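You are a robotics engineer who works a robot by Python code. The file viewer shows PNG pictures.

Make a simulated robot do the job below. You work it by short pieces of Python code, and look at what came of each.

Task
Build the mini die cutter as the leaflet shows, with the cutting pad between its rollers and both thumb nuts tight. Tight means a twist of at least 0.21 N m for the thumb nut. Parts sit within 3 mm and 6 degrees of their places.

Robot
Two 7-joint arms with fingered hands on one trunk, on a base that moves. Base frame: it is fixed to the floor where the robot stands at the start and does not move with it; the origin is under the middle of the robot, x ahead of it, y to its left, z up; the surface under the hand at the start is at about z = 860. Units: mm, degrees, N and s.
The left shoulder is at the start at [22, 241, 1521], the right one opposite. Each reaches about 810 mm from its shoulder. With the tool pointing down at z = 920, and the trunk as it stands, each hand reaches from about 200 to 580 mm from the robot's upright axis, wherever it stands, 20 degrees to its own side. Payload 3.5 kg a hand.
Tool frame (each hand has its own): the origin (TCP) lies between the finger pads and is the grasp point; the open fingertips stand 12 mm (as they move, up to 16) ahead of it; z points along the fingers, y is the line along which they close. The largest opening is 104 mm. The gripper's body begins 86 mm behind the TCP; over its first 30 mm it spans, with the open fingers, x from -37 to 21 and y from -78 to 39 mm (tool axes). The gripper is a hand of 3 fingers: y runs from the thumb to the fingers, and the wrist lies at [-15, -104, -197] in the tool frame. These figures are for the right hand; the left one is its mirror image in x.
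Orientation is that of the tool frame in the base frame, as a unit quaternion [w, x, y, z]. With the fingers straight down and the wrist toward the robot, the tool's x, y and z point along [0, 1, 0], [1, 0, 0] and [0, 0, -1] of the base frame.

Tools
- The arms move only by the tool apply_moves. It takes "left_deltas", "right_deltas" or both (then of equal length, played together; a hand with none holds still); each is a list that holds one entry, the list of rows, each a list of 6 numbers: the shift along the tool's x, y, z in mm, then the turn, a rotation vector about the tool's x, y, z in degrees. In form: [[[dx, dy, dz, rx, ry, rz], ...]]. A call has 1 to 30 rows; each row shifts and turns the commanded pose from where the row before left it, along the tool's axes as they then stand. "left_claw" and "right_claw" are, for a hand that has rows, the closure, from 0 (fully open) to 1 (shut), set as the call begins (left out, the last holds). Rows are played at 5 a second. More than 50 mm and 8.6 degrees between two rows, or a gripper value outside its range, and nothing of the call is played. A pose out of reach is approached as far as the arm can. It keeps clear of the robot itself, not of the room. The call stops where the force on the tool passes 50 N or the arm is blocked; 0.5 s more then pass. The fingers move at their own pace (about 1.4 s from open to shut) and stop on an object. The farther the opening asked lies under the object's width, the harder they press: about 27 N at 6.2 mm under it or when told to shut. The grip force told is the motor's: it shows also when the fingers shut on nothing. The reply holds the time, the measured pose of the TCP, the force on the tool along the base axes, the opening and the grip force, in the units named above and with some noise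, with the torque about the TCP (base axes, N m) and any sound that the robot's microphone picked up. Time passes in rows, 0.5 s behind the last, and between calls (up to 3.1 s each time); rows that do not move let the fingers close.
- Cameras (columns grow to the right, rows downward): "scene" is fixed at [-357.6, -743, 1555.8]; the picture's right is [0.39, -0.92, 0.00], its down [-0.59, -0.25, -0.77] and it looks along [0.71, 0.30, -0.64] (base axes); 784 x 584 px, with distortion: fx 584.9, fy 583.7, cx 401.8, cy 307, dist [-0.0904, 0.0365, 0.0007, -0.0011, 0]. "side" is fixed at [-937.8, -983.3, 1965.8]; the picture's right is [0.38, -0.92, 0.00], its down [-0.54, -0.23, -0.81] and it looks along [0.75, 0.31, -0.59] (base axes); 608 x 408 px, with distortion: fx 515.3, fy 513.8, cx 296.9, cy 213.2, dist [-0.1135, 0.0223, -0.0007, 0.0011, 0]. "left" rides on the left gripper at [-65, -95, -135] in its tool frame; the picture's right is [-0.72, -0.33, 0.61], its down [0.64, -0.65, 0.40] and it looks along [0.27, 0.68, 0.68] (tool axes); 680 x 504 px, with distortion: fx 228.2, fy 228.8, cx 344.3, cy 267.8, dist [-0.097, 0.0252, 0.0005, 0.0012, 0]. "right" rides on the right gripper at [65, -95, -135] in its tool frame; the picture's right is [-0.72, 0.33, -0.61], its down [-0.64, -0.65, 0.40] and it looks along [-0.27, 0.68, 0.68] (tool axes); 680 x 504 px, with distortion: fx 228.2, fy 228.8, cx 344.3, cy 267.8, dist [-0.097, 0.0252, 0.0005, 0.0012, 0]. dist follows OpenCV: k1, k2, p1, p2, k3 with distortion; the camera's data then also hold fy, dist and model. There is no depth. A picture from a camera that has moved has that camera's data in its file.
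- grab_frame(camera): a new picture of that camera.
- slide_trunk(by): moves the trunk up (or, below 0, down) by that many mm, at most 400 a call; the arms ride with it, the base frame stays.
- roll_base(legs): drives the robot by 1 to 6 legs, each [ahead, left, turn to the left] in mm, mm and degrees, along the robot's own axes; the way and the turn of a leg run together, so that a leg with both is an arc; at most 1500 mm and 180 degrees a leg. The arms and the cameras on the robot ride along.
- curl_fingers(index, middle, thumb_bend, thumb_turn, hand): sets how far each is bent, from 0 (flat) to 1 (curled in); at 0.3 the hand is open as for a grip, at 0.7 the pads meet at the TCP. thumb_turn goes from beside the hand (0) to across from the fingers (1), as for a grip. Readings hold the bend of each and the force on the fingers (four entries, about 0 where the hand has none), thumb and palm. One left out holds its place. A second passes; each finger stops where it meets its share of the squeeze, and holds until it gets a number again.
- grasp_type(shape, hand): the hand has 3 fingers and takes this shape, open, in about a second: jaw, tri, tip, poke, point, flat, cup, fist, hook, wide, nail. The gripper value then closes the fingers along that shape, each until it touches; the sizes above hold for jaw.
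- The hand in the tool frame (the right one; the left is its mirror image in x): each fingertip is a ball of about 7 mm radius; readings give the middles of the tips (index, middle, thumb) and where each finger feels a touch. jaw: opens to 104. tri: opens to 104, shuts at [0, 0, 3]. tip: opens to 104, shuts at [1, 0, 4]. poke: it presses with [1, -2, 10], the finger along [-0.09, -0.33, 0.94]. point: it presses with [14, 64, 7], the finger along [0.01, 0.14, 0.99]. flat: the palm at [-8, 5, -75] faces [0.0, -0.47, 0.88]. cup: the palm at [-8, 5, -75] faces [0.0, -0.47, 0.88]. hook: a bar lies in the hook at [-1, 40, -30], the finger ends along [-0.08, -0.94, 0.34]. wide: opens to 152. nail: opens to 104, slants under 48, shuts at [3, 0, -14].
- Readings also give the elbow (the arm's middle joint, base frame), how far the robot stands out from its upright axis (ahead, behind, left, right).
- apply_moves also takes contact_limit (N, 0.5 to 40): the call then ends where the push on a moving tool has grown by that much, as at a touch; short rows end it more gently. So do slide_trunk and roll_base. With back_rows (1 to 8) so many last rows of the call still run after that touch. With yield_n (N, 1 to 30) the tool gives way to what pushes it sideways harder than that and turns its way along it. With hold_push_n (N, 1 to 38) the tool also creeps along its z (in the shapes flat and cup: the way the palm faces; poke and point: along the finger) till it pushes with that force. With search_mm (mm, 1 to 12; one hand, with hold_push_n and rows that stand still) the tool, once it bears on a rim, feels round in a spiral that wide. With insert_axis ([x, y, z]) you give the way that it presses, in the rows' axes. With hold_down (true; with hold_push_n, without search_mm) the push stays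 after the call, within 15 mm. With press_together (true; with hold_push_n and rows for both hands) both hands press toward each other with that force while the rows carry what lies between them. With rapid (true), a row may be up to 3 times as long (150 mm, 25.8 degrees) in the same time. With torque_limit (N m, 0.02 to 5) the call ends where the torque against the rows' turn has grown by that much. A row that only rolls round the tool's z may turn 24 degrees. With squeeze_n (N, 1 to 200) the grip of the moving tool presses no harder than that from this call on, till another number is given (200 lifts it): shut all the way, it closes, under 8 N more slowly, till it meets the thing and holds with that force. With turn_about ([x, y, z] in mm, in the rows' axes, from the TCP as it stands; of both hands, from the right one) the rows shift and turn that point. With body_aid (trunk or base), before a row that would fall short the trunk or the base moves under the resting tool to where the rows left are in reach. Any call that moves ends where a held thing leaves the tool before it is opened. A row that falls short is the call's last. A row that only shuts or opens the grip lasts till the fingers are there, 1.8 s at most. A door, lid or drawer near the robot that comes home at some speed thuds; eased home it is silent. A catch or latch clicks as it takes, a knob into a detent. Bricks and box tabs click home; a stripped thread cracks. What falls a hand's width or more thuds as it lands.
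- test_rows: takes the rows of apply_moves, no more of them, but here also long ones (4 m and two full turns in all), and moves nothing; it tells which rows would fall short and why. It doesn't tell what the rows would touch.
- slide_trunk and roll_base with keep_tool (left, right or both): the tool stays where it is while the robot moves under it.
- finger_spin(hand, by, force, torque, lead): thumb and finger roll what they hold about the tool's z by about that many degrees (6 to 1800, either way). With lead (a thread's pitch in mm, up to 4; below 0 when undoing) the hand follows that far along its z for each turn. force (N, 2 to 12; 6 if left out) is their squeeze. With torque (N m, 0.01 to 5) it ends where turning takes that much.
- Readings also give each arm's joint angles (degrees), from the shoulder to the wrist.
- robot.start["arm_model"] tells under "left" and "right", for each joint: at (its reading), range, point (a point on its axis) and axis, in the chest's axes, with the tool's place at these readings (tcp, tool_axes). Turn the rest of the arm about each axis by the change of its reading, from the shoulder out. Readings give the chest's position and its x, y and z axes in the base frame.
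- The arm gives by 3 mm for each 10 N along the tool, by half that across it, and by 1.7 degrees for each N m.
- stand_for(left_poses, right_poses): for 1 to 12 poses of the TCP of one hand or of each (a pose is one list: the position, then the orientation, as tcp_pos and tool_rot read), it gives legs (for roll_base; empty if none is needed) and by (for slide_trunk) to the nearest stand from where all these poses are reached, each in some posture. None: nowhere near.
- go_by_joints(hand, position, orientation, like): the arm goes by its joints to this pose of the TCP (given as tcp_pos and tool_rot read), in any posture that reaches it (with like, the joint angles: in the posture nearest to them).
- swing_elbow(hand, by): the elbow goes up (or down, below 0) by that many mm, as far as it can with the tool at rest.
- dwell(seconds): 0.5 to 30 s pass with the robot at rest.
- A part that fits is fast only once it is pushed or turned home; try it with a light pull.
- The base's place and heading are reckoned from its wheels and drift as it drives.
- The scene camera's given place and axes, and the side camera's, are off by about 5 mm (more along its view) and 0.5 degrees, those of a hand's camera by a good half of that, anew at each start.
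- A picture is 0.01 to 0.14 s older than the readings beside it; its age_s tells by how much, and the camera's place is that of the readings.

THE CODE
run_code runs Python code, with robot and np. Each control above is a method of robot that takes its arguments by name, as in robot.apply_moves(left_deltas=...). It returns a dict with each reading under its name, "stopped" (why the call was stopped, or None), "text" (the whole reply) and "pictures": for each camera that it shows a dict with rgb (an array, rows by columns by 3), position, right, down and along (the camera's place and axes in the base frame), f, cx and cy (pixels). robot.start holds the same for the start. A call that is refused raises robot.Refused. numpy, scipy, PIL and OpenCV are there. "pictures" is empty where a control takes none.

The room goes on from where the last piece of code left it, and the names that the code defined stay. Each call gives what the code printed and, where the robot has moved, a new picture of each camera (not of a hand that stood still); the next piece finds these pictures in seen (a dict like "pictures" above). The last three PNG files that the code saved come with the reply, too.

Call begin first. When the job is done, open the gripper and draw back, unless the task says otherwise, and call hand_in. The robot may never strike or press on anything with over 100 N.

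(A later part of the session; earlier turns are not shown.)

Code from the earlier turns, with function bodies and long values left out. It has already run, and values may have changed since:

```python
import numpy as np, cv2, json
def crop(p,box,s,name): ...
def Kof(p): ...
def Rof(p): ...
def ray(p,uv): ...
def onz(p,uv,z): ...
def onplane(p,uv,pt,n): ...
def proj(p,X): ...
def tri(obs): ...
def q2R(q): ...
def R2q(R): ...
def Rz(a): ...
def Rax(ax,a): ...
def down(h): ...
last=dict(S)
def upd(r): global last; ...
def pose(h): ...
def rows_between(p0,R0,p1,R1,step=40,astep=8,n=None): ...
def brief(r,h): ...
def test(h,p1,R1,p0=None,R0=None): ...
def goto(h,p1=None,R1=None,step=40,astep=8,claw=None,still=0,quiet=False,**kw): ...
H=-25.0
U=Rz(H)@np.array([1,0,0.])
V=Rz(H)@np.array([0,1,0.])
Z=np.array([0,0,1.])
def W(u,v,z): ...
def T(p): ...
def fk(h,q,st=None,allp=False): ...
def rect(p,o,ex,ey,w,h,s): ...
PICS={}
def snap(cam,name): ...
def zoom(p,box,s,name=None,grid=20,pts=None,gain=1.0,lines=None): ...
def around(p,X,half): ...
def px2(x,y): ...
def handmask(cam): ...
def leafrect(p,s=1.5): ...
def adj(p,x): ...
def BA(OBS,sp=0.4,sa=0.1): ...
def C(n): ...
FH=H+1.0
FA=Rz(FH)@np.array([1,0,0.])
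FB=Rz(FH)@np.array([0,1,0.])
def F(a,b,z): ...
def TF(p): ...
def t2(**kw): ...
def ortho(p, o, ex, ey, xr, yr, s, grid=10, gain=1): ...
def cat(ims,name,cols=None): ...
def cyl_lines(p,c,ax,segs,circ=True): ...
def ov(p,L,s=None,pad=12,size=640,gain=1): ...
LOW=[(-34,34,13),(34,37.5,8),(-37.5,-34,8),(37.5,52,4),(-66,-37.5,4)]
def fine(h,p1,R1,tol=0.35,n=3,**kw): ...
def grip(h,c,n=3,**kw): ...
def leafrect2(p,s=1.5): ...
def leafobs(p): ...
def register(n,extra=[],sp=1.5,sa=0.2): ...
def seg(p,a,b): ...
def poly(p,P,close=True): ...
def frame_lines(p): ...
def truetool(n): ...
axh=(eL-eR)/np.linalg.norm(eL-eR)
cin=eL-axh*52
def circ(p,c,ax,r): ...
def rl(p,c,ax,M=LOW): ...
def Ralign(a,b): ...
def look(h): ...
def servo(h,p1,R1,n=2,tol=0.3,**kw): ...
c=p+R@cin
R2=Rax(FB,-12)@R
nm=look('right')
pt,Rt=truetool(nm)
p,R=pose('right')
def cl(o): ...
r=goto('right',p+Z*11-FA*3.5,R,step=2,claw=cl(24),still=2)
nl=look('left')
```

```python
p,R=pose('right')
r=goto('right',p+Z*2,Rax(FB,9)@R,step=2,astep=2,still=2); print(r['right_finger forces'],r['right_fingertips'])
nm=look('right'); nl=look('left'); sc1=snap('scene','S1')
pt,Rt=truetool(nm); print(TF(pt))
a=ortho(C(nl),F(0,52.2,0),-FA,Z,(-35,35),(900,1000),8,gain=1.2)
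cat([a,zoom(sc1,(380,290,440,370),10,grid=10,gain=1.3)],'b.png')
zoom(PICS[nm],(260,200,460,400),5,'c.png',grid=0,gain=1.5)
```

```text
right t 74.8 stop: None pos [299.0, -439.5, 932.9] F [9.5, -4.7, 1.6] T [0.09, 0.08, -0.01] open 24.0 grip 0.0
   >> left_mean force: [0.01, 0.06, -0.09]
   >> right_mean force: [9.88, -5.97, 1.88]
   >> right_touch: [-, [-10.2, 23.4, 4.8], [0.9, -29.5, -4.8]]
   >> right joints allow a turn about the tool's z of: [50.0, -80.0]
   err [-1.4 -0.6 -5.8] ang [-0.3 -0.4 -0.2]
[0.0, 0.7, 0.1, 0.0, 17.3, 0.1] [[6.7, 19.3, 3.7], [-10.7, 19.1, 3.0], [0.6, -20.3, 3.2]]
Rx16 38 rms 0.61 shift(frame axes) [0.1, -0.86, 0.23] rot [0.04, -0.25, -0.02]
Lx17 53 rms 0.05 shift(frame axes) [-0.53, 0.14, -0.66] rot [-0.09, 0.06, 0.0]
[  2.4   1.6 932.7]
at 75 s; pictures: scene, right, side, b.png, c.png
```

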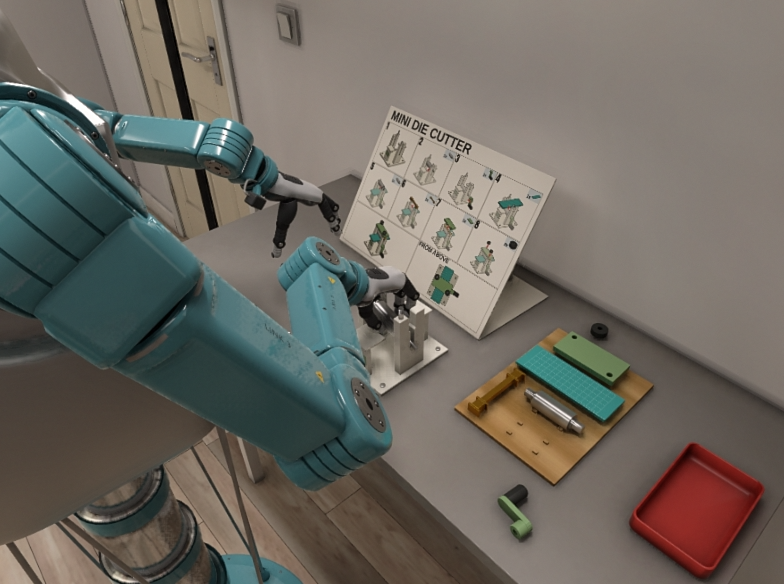

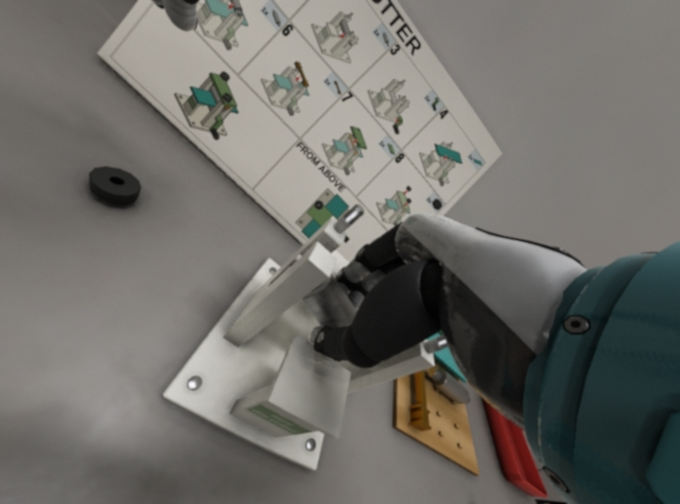

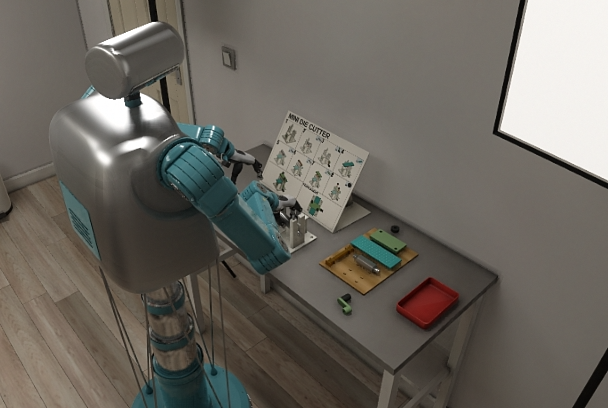

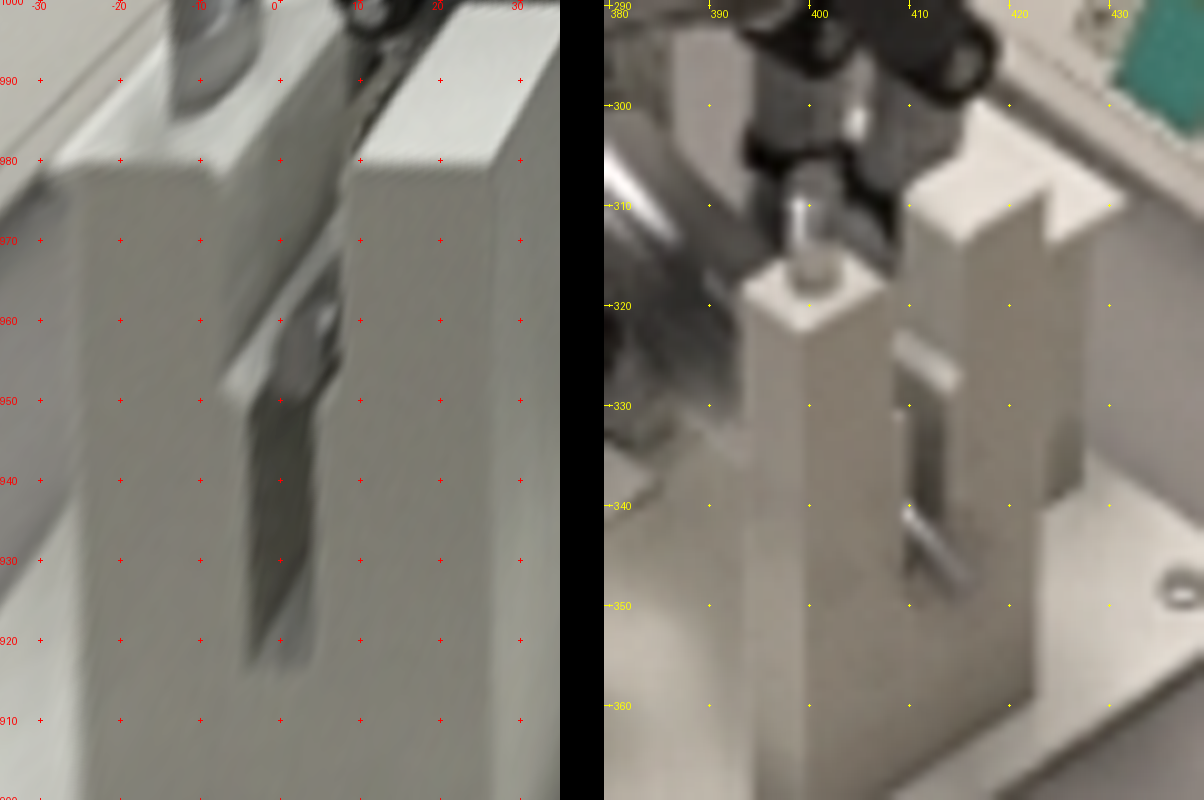

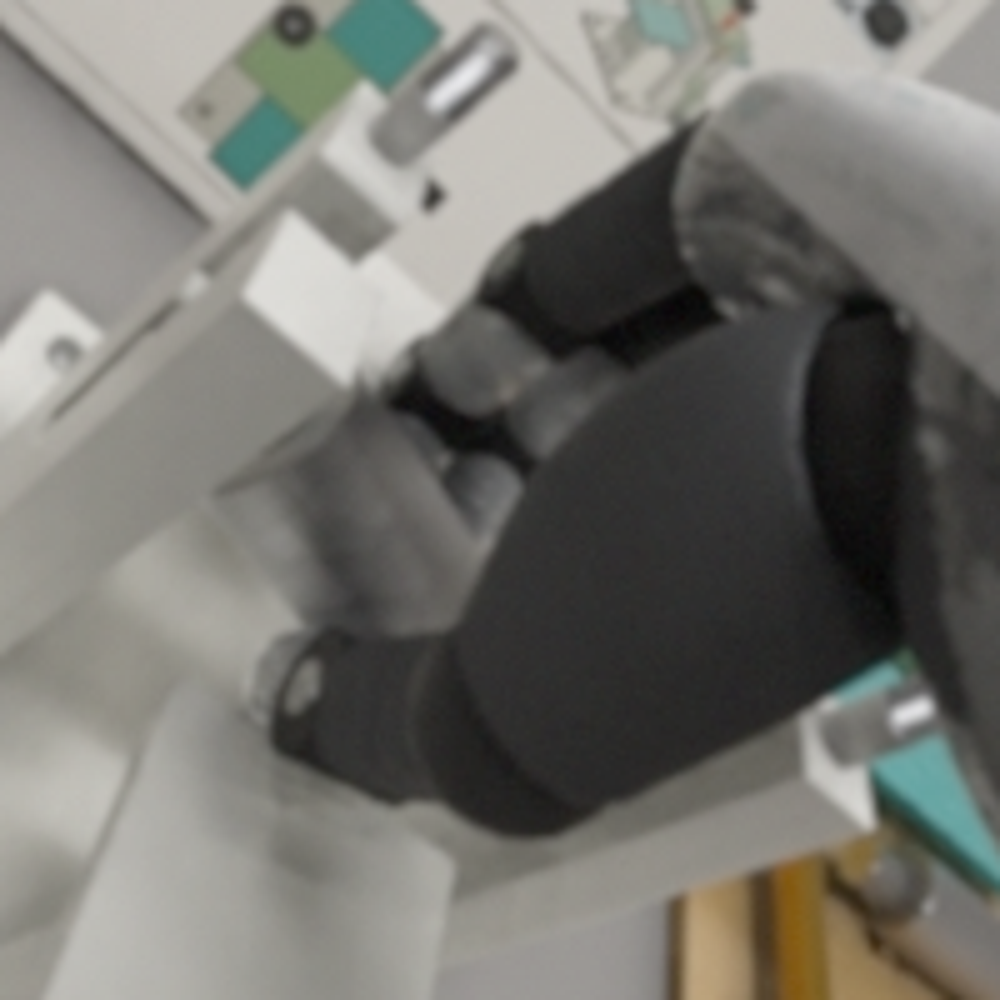

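```python
p,R=pose('right')
r=goto('right',p+Z*7+FA*1.5,Rax(FB,4)@R,step=2,astep=2,still=1); print(r['right_finger forces'])
p,R=pose('right')
r=goto('right',p+Z*7,R,step=2,claw=cl(32),still=2); print(r['right_finger forces'])
p,R=pose('right')
r=goto('right',p+Z*25,down(FH),step=4,contact_limit=6,still=1); print(r['right_finger forces'])
nm=look('right'); nl=look('left'); sc1=snap('scene','S1')
a=ortho(C(nl),F(0,52.2,0),-FA,Z,(-35,35),(900,1000),8,gain=1.2)
cat([a,zoom(sc1,(370,290,440,370),10,grid=10,gain=1.3)],'b.png')
zoom(PICS[nm],(220,230,420,430),5,'c.png',grid=0,gain=1.5)
```

```text
right t 76.3 stop: None pos [298.4, -437.2, 940.2] F [4.2, -0.9, 1.2] T [0.04, -0.01, -0.02] open 24.6 grip 0.1
   >> right_touch: [-, -, [-0.8, -31.7, 1.8]]
   >> right joints allow a turn about the tool's z of: [50.0, -150.0]
   err [-2.   2.9  0.3] ang [-0.2  0.3  0.2]
[0.0, 0.0, 0.0, 0.0, 4.7, 0.0]
right t 78.1 stop: None pos [298.1, -435.8, 947.8] F [3.0, -1.2, 2.3] T [-0.01, 0.04, 0.02] open 32.6 grip 0.1
   >> left_mean force: [-0.26, -0.16, -0.01]
   >> right_mean force: [2.93, -1.69, 1.9]
   >> right_touch: [-, -, [3.4, -31.8, 9.3]]
   >> right joints allow a turn about the tool's z of: [50.0, -150.0]
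   err [-0.3  1.4  0.6] ang [ 0.1 -0.1  0. ]
[0.0, 0.0, 0.1, 0.0, 3.6, 0.0]
right t 80.0 stop: None pos [296.6, -434.7, 969.6] F [-0.2, 0.7, 0.4] T [0.0, 0.01, -0.02] open 32.7 grip 0.1
   >> right joints allow a turn about the tool's z of: [60.0, -140.0]
   err [-1.5  1.1 -3.2] ang [ 0.2 -0.   0.3]
[0.0, 0.0, 0.0, 0.0, 0.0, 0.1]
Rx18 37 rms 0.1 shift(frame axes) [0.32, -1.12, 0.03] rot [0.04, -0.08, 0.02]
Lx19 54 rms 0.05 shift(frame axes) [-0.26, 0.01, -0.5] rot [-0.04, 0.09, 0.0]
at 80 s; pictures: scene, right, side, b.png, c.png
```

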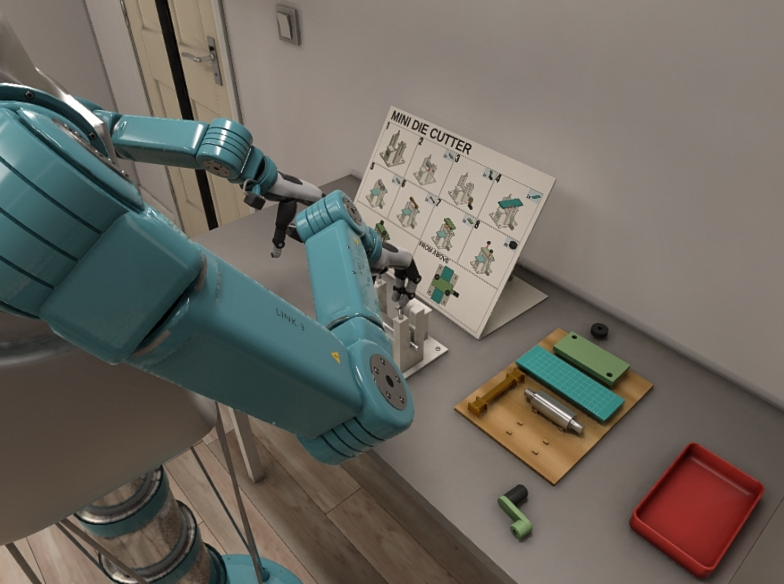

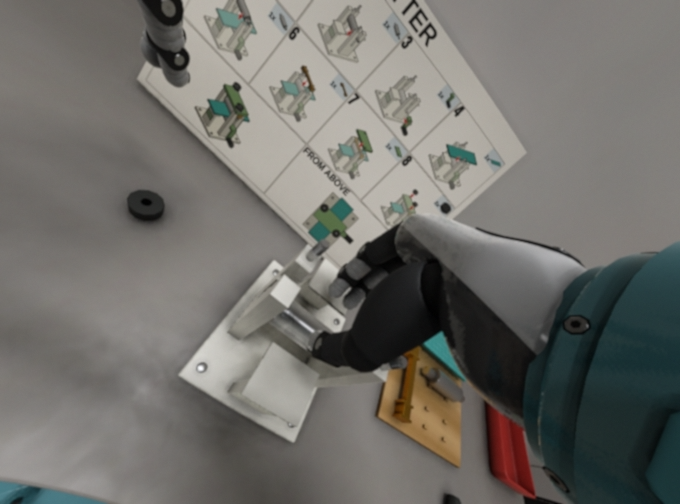

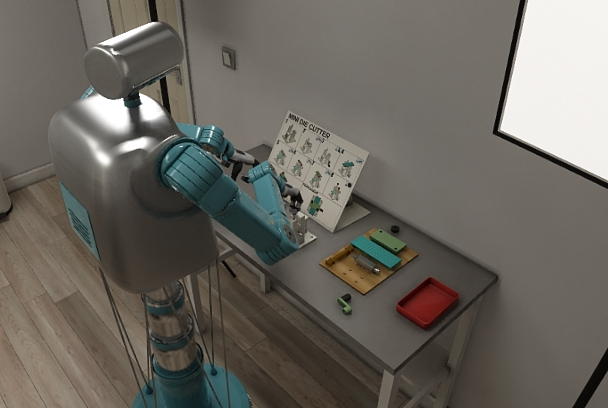

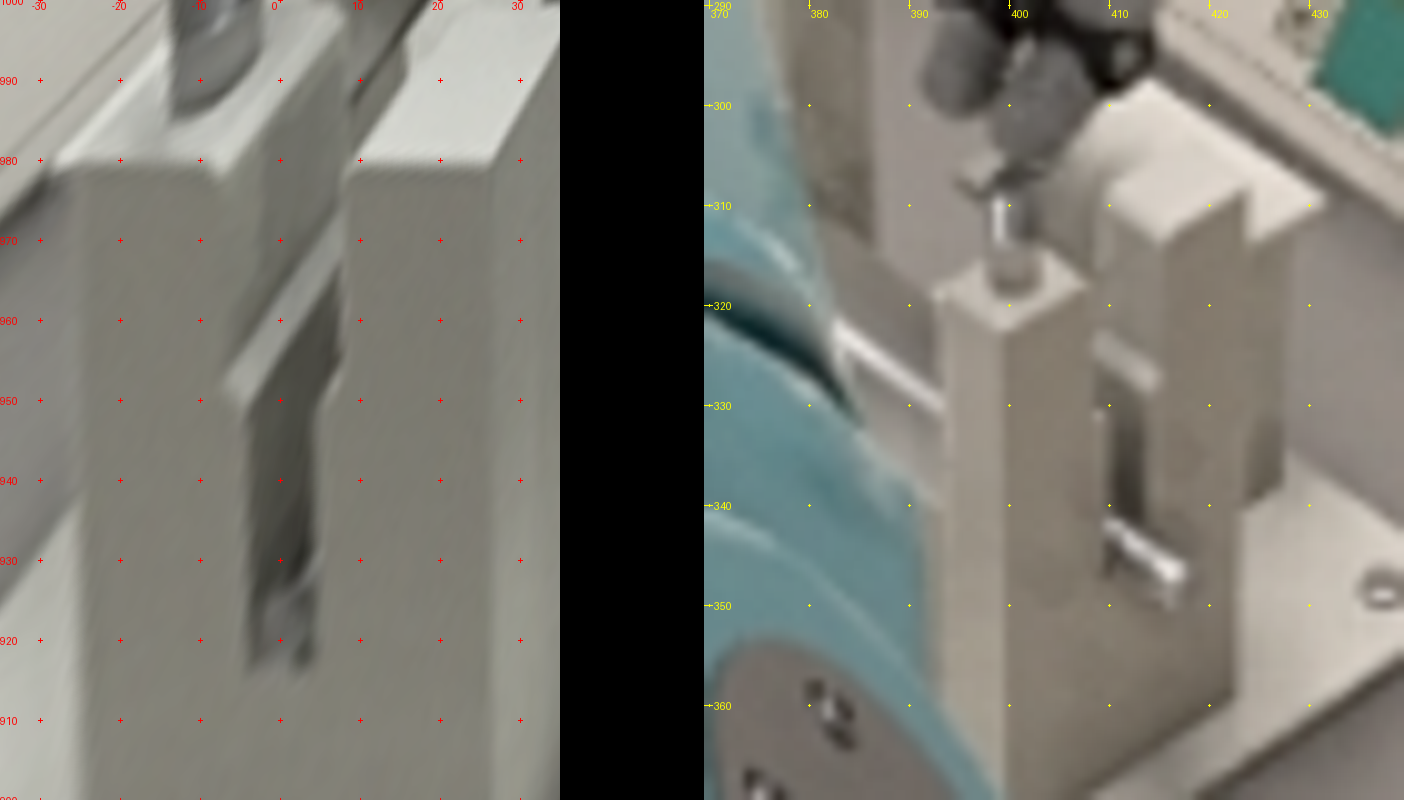

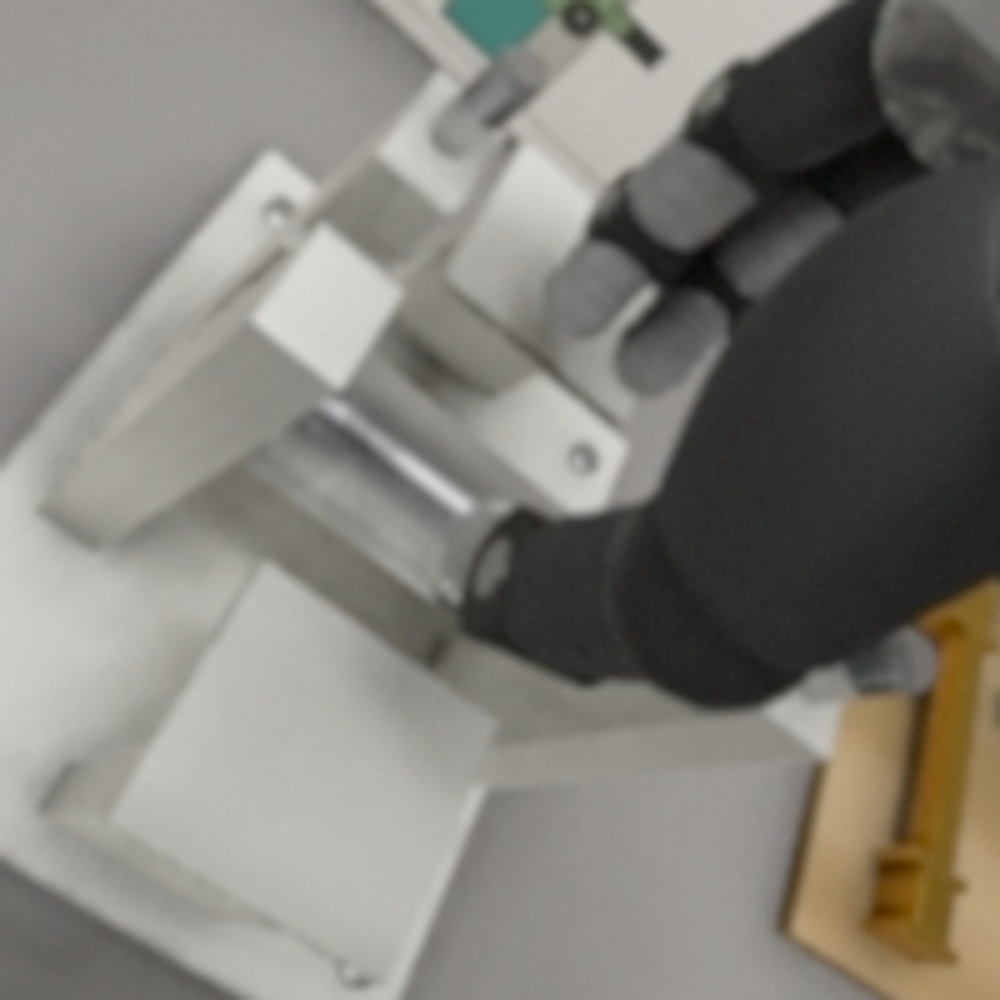

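```python
r=goto('right',F(0,0,1040),down(FH),step=20)
r=goto('right',F(60,-170,1020),down(FH+20))
r=goto('right',F(60,-170,930),down(FH+30),still=2); n1=look('right')
r=goto('right',W(440,-620,960),down(H+20))
r=goto('right',W(380,-690,915),down(H+10),still=2); snap('right','R12')
print(last['right_joint angles'])
cL2=F(0,0,919)
ov(C(n1),cyl_lines(C(n1),cL2,FB,LOW[4:]),pad=40,size=900).save('a.png')
zoom(PICS[n1],around(C(n1),F(0,-60,919),40),10,'b.png',grid=0)
zoom(PICS['R12'],around(C('R12'),W(375,-612,870),80),7,'c.png',grid=10,gain=1.3)
```

```text
right t 81.3 stop: None pos [295.6, -442.4, 1040.1] F [0.0, 1.4, -0.1] T [0.0, 0.06, 0.01] open 33.1 grip 0.0
   >> right joints allow a turn about the tool's z of: [50.0, -160.0]
   err [-0.5 -2.1  0.1] ang [-0.   0.3 -0.2]
right t 82.8 stop: None pos [282.3, -619.7, 1020.4] F [0.0, 0.0, 0.1] T [0.01, -0.03, 0.01] open 33.1 grip 0.1
   >> right joints allow a turn about the tool's z of: [150.0, -90.0]
   err [0.6 0.3 0.4] ang [ 0.1 -0.2  0.2]
right t 84.0 stop: None pos [281.0, -618.0, 930.5] F [0.0, 0.5, 0.1] T [-0.05, 0.0, -0.01] open 33.1 grip 0.0
   >> left_mean force: [-0.2, 0.12, -0.54]
   >> right_mean force: [0.23, -0.14, -0.57]
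   >> right joints allow a turn about the tool's z of: [130.0, -60.0]
   err [-0.7  2.   0.5] ang [ 0.2  0.2 -0.2]
Rx20 38 rms 0.09 shift(frame axes) [1.47, 0.46, -0.11] rot [0.08, 0.0, 0.03]
right t 85.4 stop: None pos [138.2, -751.2, 960.1] F [0.5, 0.6, -1.0] T [0.0, 0.01, 0.01] open 33.1 grip 0.0
   >> right joints allow a turn about the tool's z of: [200.0, 0.0]
   err [ 1.4 -3.3  0.1] ang [-0.  -0.3  0.4]
right t 86.6 stop: None pos [52.7, -785.5, 915.6] F [0.0, 0.5, 0.0] T [0.01, -0.02, -0.02] open 33.1 grip 0.0
   >> left_mean force: [0.06, -0.18, 0.39]
   >> right_mean force: [0.22, -0.23, 0.1]
   >> right joints allow a turn about the tool's z of: [0.0, 0.0]
   err [-0.1  0.4  0.6] ang [-0.1  0.3  0. ]
[6.0, 72.3, -41.9, 91.0, 56.8, -18.7, 14.4]
at 87 s; pictures: scene, right, side, a.png, b.png, c.png
```

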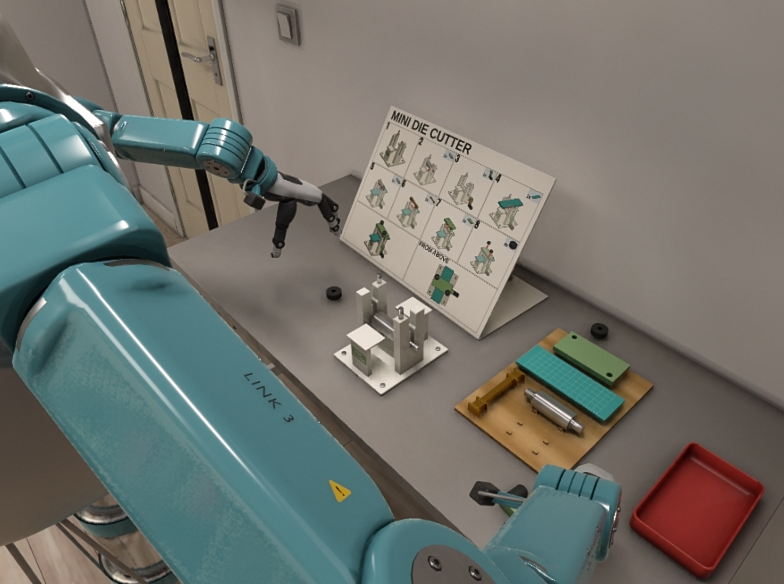

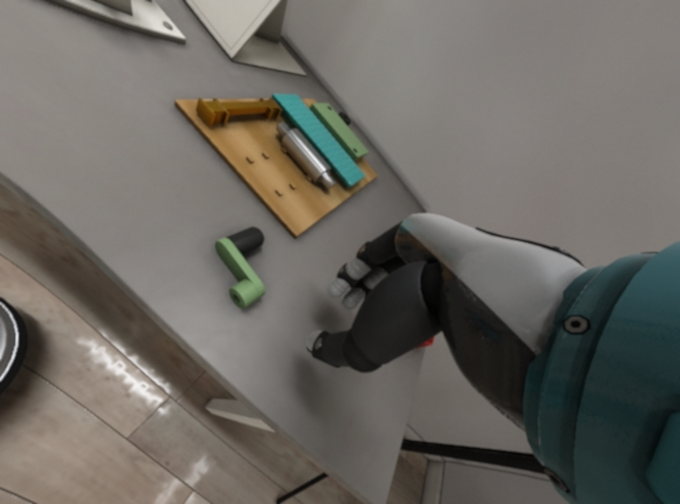

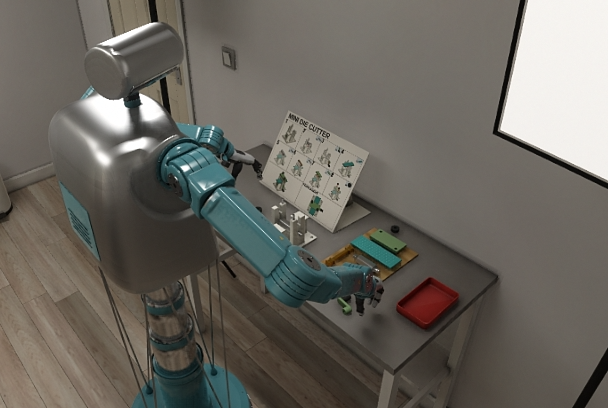

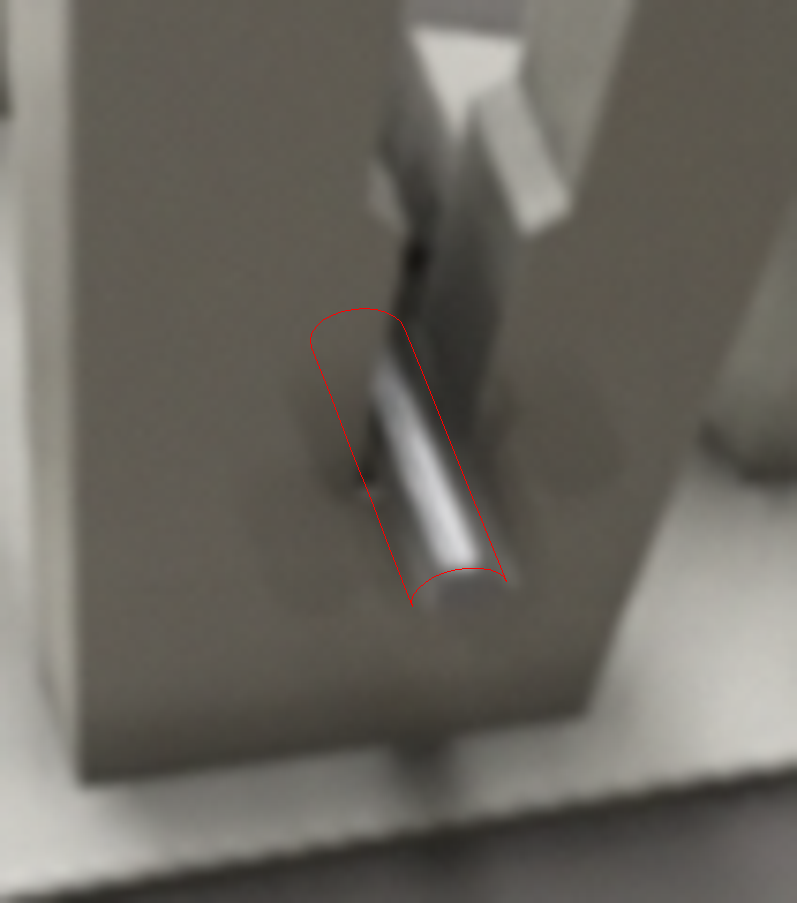

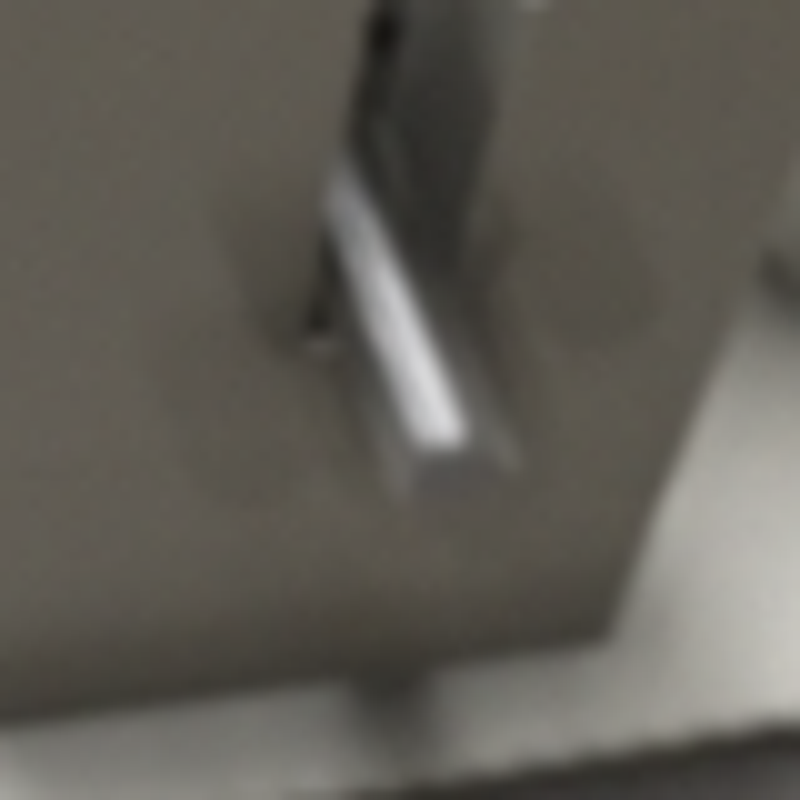

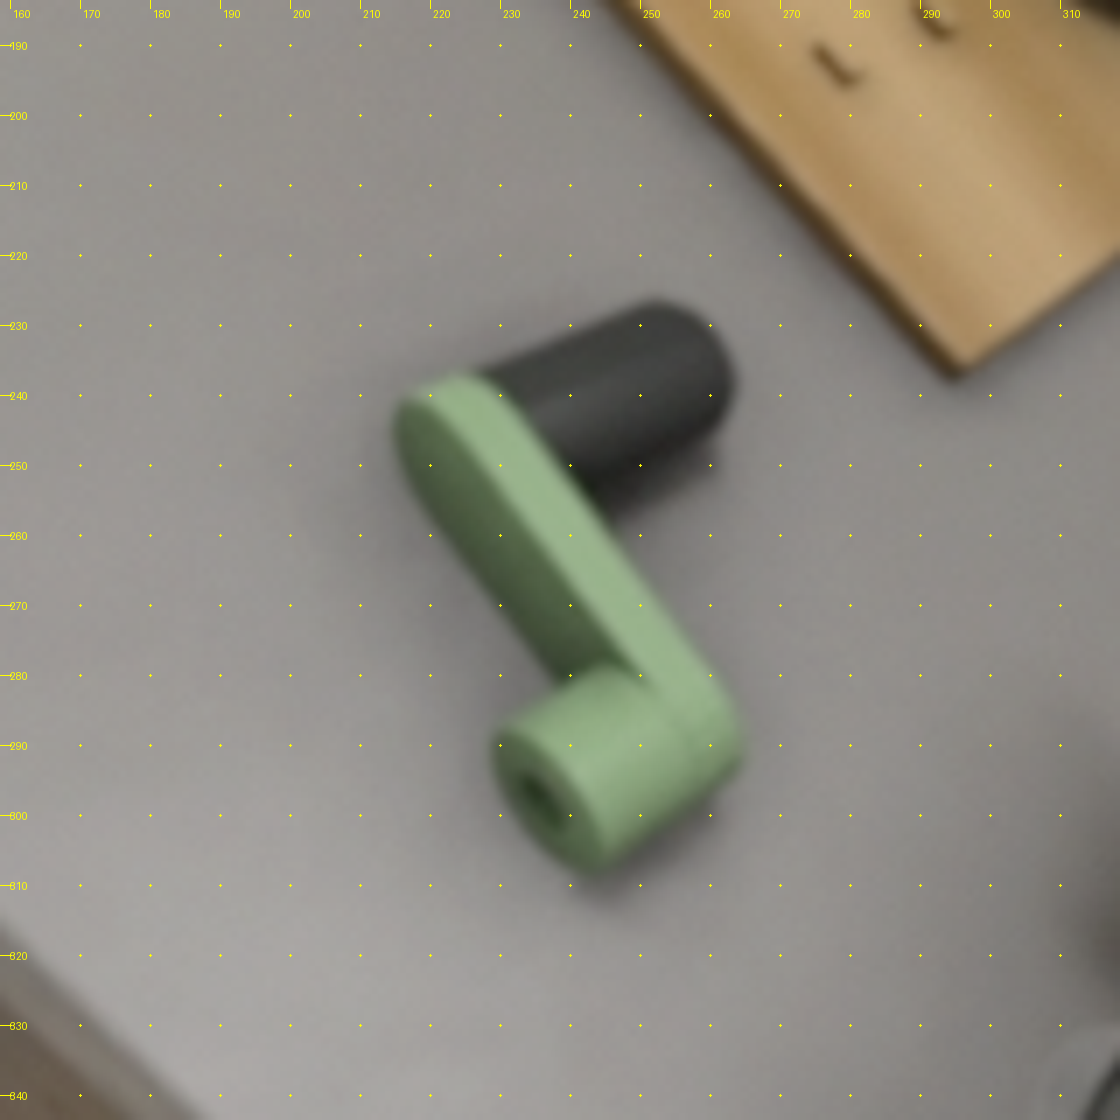

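```python
cat([ortho(C(n),W(0,0,869),-V,U,(565,665),(335,435),6.5) for n in ('R1','R12')],'a.png')
```

```text
at 87 s; pictures: a.png
```

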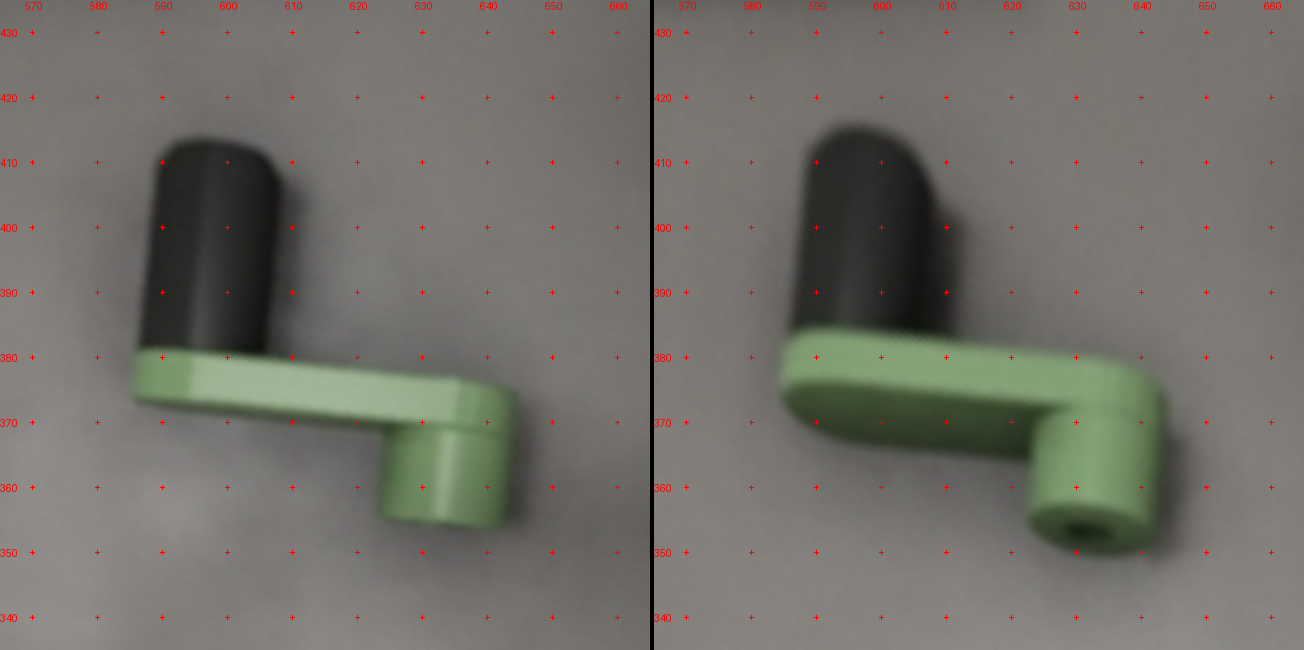

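```python
E1=-Rz(H-5.2)@np.array([1,0,0.]); E2=Rz(H-5.2)@np.array([0,1,0.]); CO=W(353.6,-632.5,869.7)
def crank_lines(p,o,e1,e2):
    return cyl_lines(p,o,e1,[(-22,0,9.7)])+[circ(p,o,e1,9.7),circ(p,o,e1,4)]+cyl_lines(p,o+e2*39,e1,[(-54,-22,9.7),(-22,-15,9.5)])
cat([ov(C(n),crank_lines(C(n),CO,E1,E2),gain=1.3) for n in ('R1','R12')],'a.png')
pc=CO-37*E1+39*E2+Z*3; Rc=down(H+84.8)
r=goto('right',W(430,-600,980),down(H+20))
print(test('right',pc+Z*60,Rc)); print(last['right_joint angles'])
```

```text
right t 87.7 stop: None pos [136.3, -725.1, 981.8] F [0.2, 1.1, 0.5] T [-0.01, -0.04, -0.02] open 33.1 grip 0.0
   >> right joints allow a turn about the tool's z of: [110.0, -160.0]
   err [0.2 0.4 1.8] ang [-0.1 -0.1 -0.1]
every row is in reach
right fingertips at the last pose, as now bent (base frame): [[111.0, -684.0, 927.0], [126.0, -692.0, 927.0], [91.0, -727.0, 928.0]]
[20.2, 67.6, -43.2, 101.4, 55.9, -36.6, 12.0]
at 88 s; pictures: scene, right, side, a.png
```

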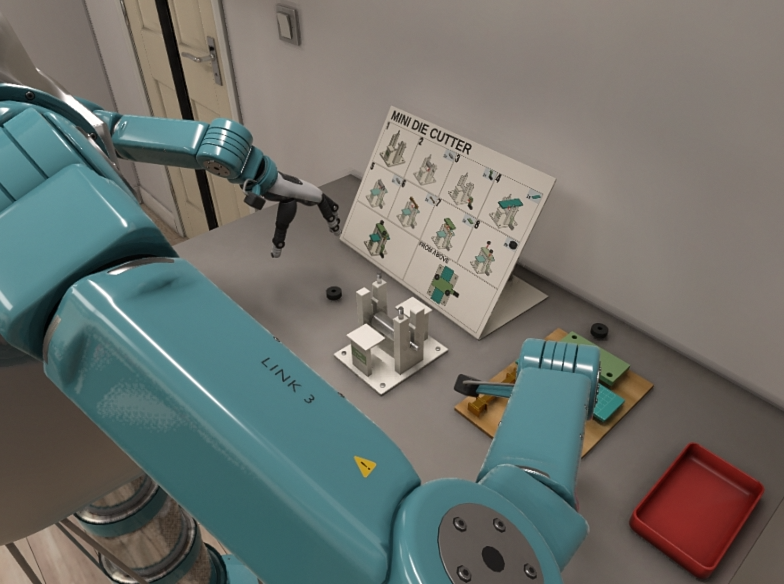

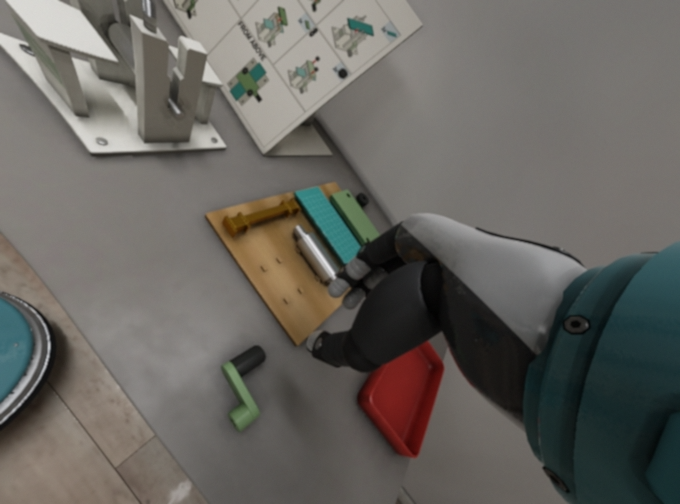

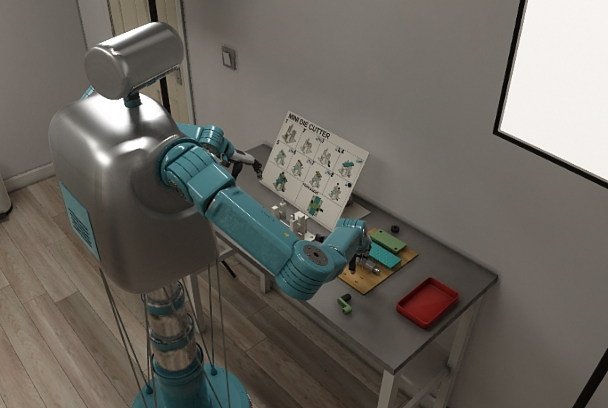

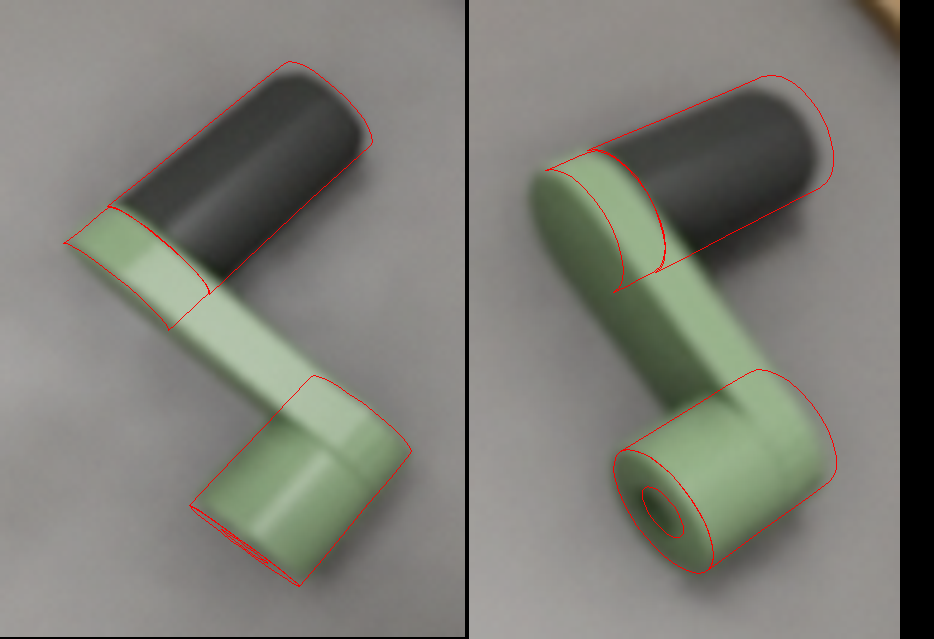

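```python
def crank_lines(p,o,e1,e2):
    return cyl_lines(p,o,e1,[(-22,0,9.7)])+[circ(p,o,e1,9.7),circ(p,o,e1,4)]+cyl_lines(p,o+e2*39,e1,[(-52,-22,9.5),(-22,-15,9.5)])
pc=CO-35*E1+39*E2+Z*3
r=goto('right',pc+Z*70,Rc,claw=cl(34))
r=goto('right',pc+Z*25,Rc,step=15,still=2); print(last['right_joint angles'],last['right_elbow'])
nm=look('right')
cat([ov(C(nm),crank_lines(C(nm),CO,E1,E2),gain=1.3,pad=30)],'a.png')
```

```text
right t 89.9 stop: None pos [103.9, -705.4, 940.4] F [-1.0, -0.6, -0.8] T [-0.03, 0.01, 0.02] open 34.3 grip 0.0
   >> right joints allow a turn about the tool's z of: [40.0, -110.0]
   err [ 0.9  1.2 -2.3] ang [ 0.4  0.  -0.1]
right t 90.9 stop: None pos [103.0, -707.6, 898.9] F [-0.8, -0.1, 0.6] T [0.0, 0.0, 0.01] open 34.3 grip 0.1
   >> left_mean force: [-0.08, 0.03, -0.19]
   >> right_mean force: [-0.11, -0.31, -0.37]
   >> right joints allow a turn about the tool's z of: [40.0, -100.0]
   err [-0.  -1.   1.2] ang [-0.1 -0.1 -0.1]
[30.0, 50.6, -46.1, 63.4, 102.6, -66.3, -97.4] [-160.1, -688.6, 1215.5]
Rx21 30 rms 0.2 shift(frame axes) [1.02, 3.43, -1.4] rot [-0.06, -0.09, 0.06]
at 91 s; pictures: scene, right, side, a.png
```

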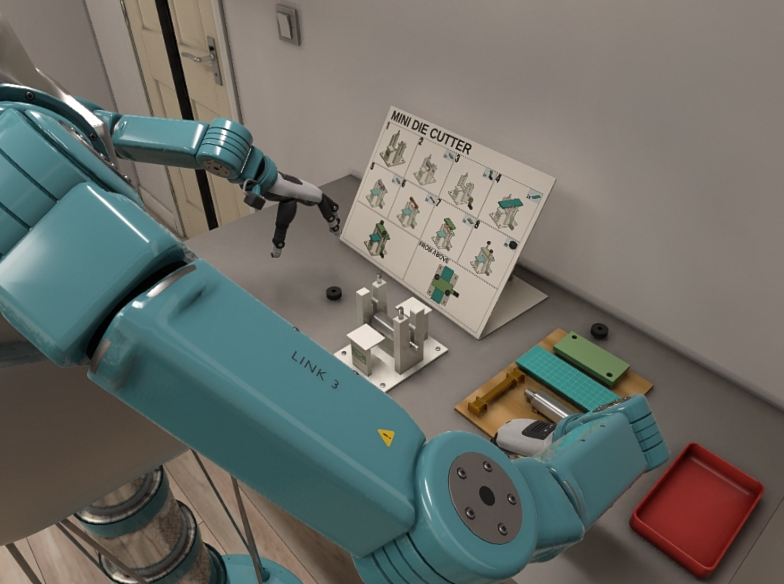

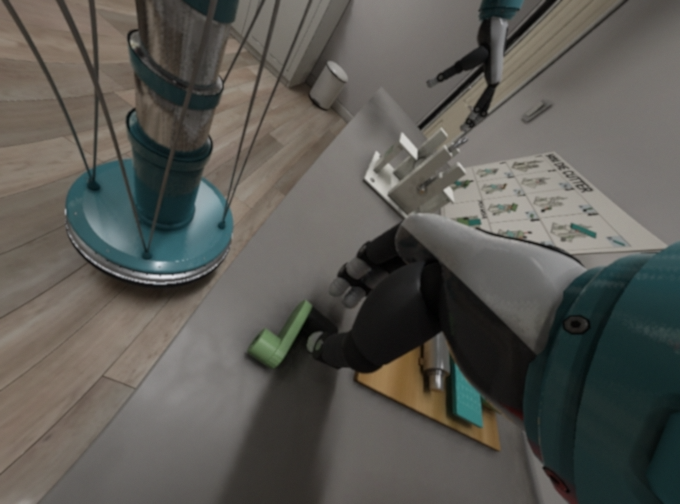

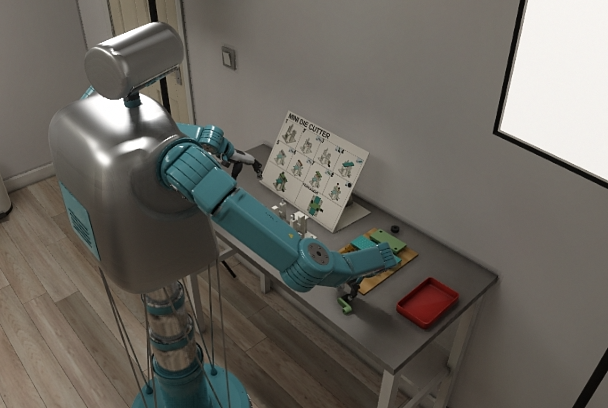

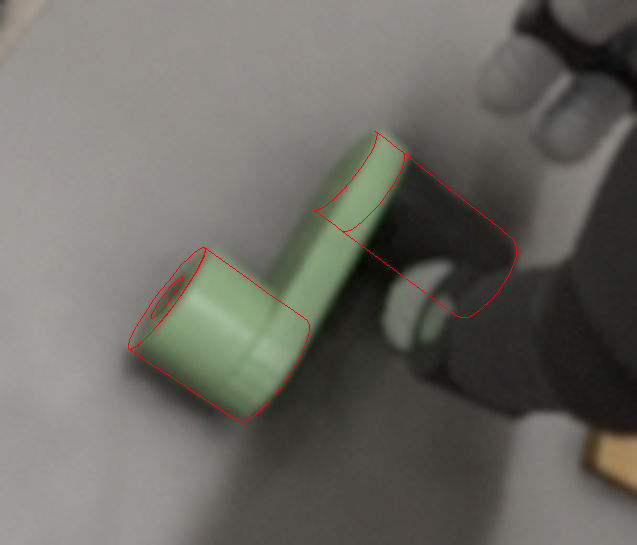

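```python
pt,Rt=truetool(nm); p,R=pose('right')
r=goto('right',p+(pc+Z*5-pt),R,step=6,contact_limit=4,still=1)
nm=look('right'); pt,Rt=truetool(nm); print(Rc.T@(pt-pc))
p,R=pose('right'); e=pc-pt; e[2]=-9
r=goto('right',p+e*np.array([.7,.7,1]),R,step=1.5,contact_limit=2.5,still=1)
nm=look('right'); pt,Rt=truetool(nm); print(Rc.T@(pt-pc),pt[2],r['right_fingertips'])
cat([ov(C(nm),crank_lines(C(nm),CO,E1,E2),gain=1.3,pad=30)],'a.png')
```

```text
right t 92.1 stop: None pos [99.8, -708.8, 879.5] F [-0.7, 0.5, -0.5] T [0.01, -0.01, -0.02] open 34.3 grip 0.0
   >> right joints allow a turn about the tool's z of: [40.0, -90.0]
   err [-1.1  0.4  0.2] ang [0. 0. 0.]
Rx22 34 rms 0.19 shift(frame axes) [0.96, 3.13, -0.16] rot [0.04, 0.01, -0.01]
[ 1.1 -0.2 -6.7]
right t 94.2 stop: stopped in row 8 (right hand): the force on the tool changed by as much as was asked; the commanded pose now lies on the row's line, as far along as the tool got pos [98.1, -707.8, 872.6] F [-0.7, -0.6, -0.4] T [0.02, 0.0, -0.01] open 34.4 grip 0.0
   >> right_touch: [[11.3, 25.2, 11.5], -, -]
   >> right joints allow a turn about the tool's z of: [50.0, -80.0]
   >> stopped in row 8 (right hand): the force on the tool changed by as much as was asked; the commanded pose now lies on the row's line, as far along as the tool got
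   err [-2.5  1.3  2.1] ang [0. 0. 0.]
Rx23 36 rms 0.15 shift(frame axes) [0.61, 2.74, -0.84] rot [-0.05, 0.01, 0.03]
[ 3.2 -0.9  1. ] 871.7287990318662 [[7.4, 24.0, 4.2], [-11.0, 24.1, 4.2], [0.5, -25.3, 3.6]]
at 94 s; pictures: scene, right, side, a.png
```

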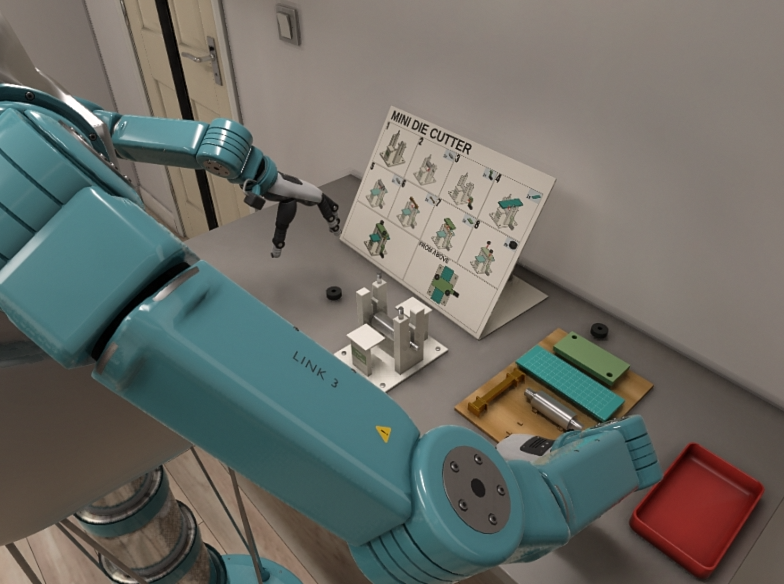

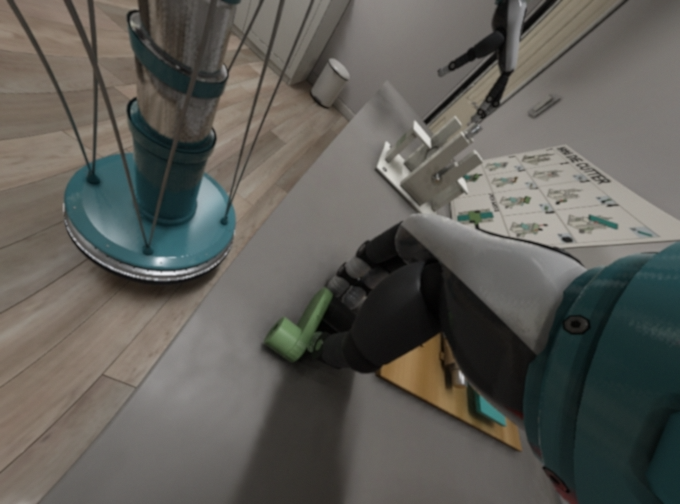

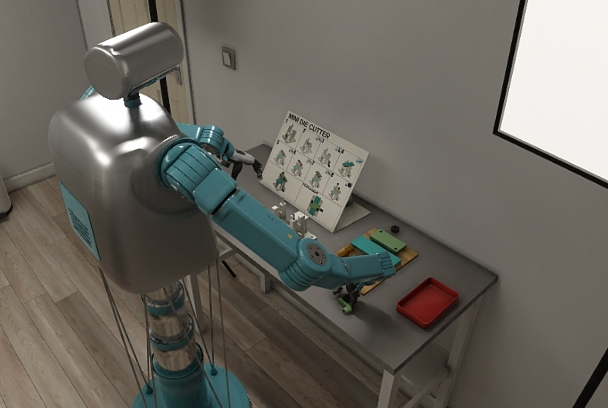

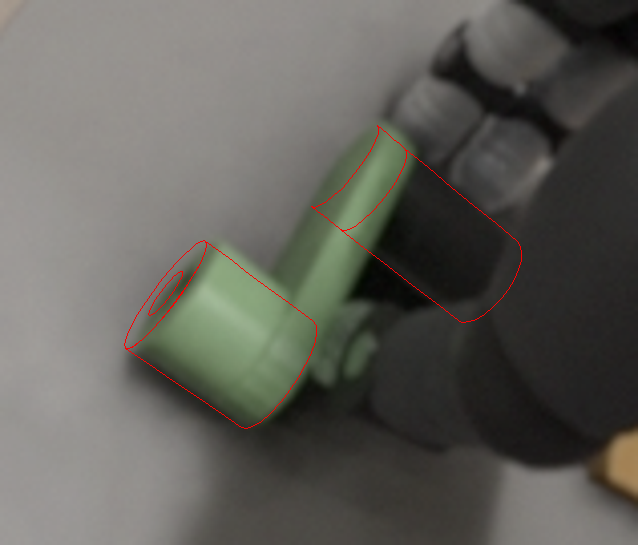

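```python
p,R=pose('right')
r=goto('right',p-E1*2.5+Z*1.3+E2*0.7,R,step=1.5,still=2)
nm=look('right'); pt,Rt=truetool(nm); print(Rc.T@(pt-pc),pt[2])
```

```text
right t 95.2 stop: None pos [102.2, -709.3, 873.3] F [0.0, -0.1, 0.6] T [-0.01, -0.01, -0.02] open 34.8 grip 0.1
   >> left_mean force: [0.04, 0.05, -0.25]
   >> right_mean force: [0.41, 0.05, -0.4]
   >> right joints allow a turn about the tool's z of: [50.0, -50.0]
   err [ 1.6 -0.8 -0.6] ang [-0.1  0.  -0. ]
Rx24 37 rms 0.21 shift(frame axes) [2.3, 2.87, 0.65] rot [-0.09, 0.04, 0.01]
[-2.9  0.1 -1.2] 873.9360433420143
at 95 s; pictures: scene, side
```

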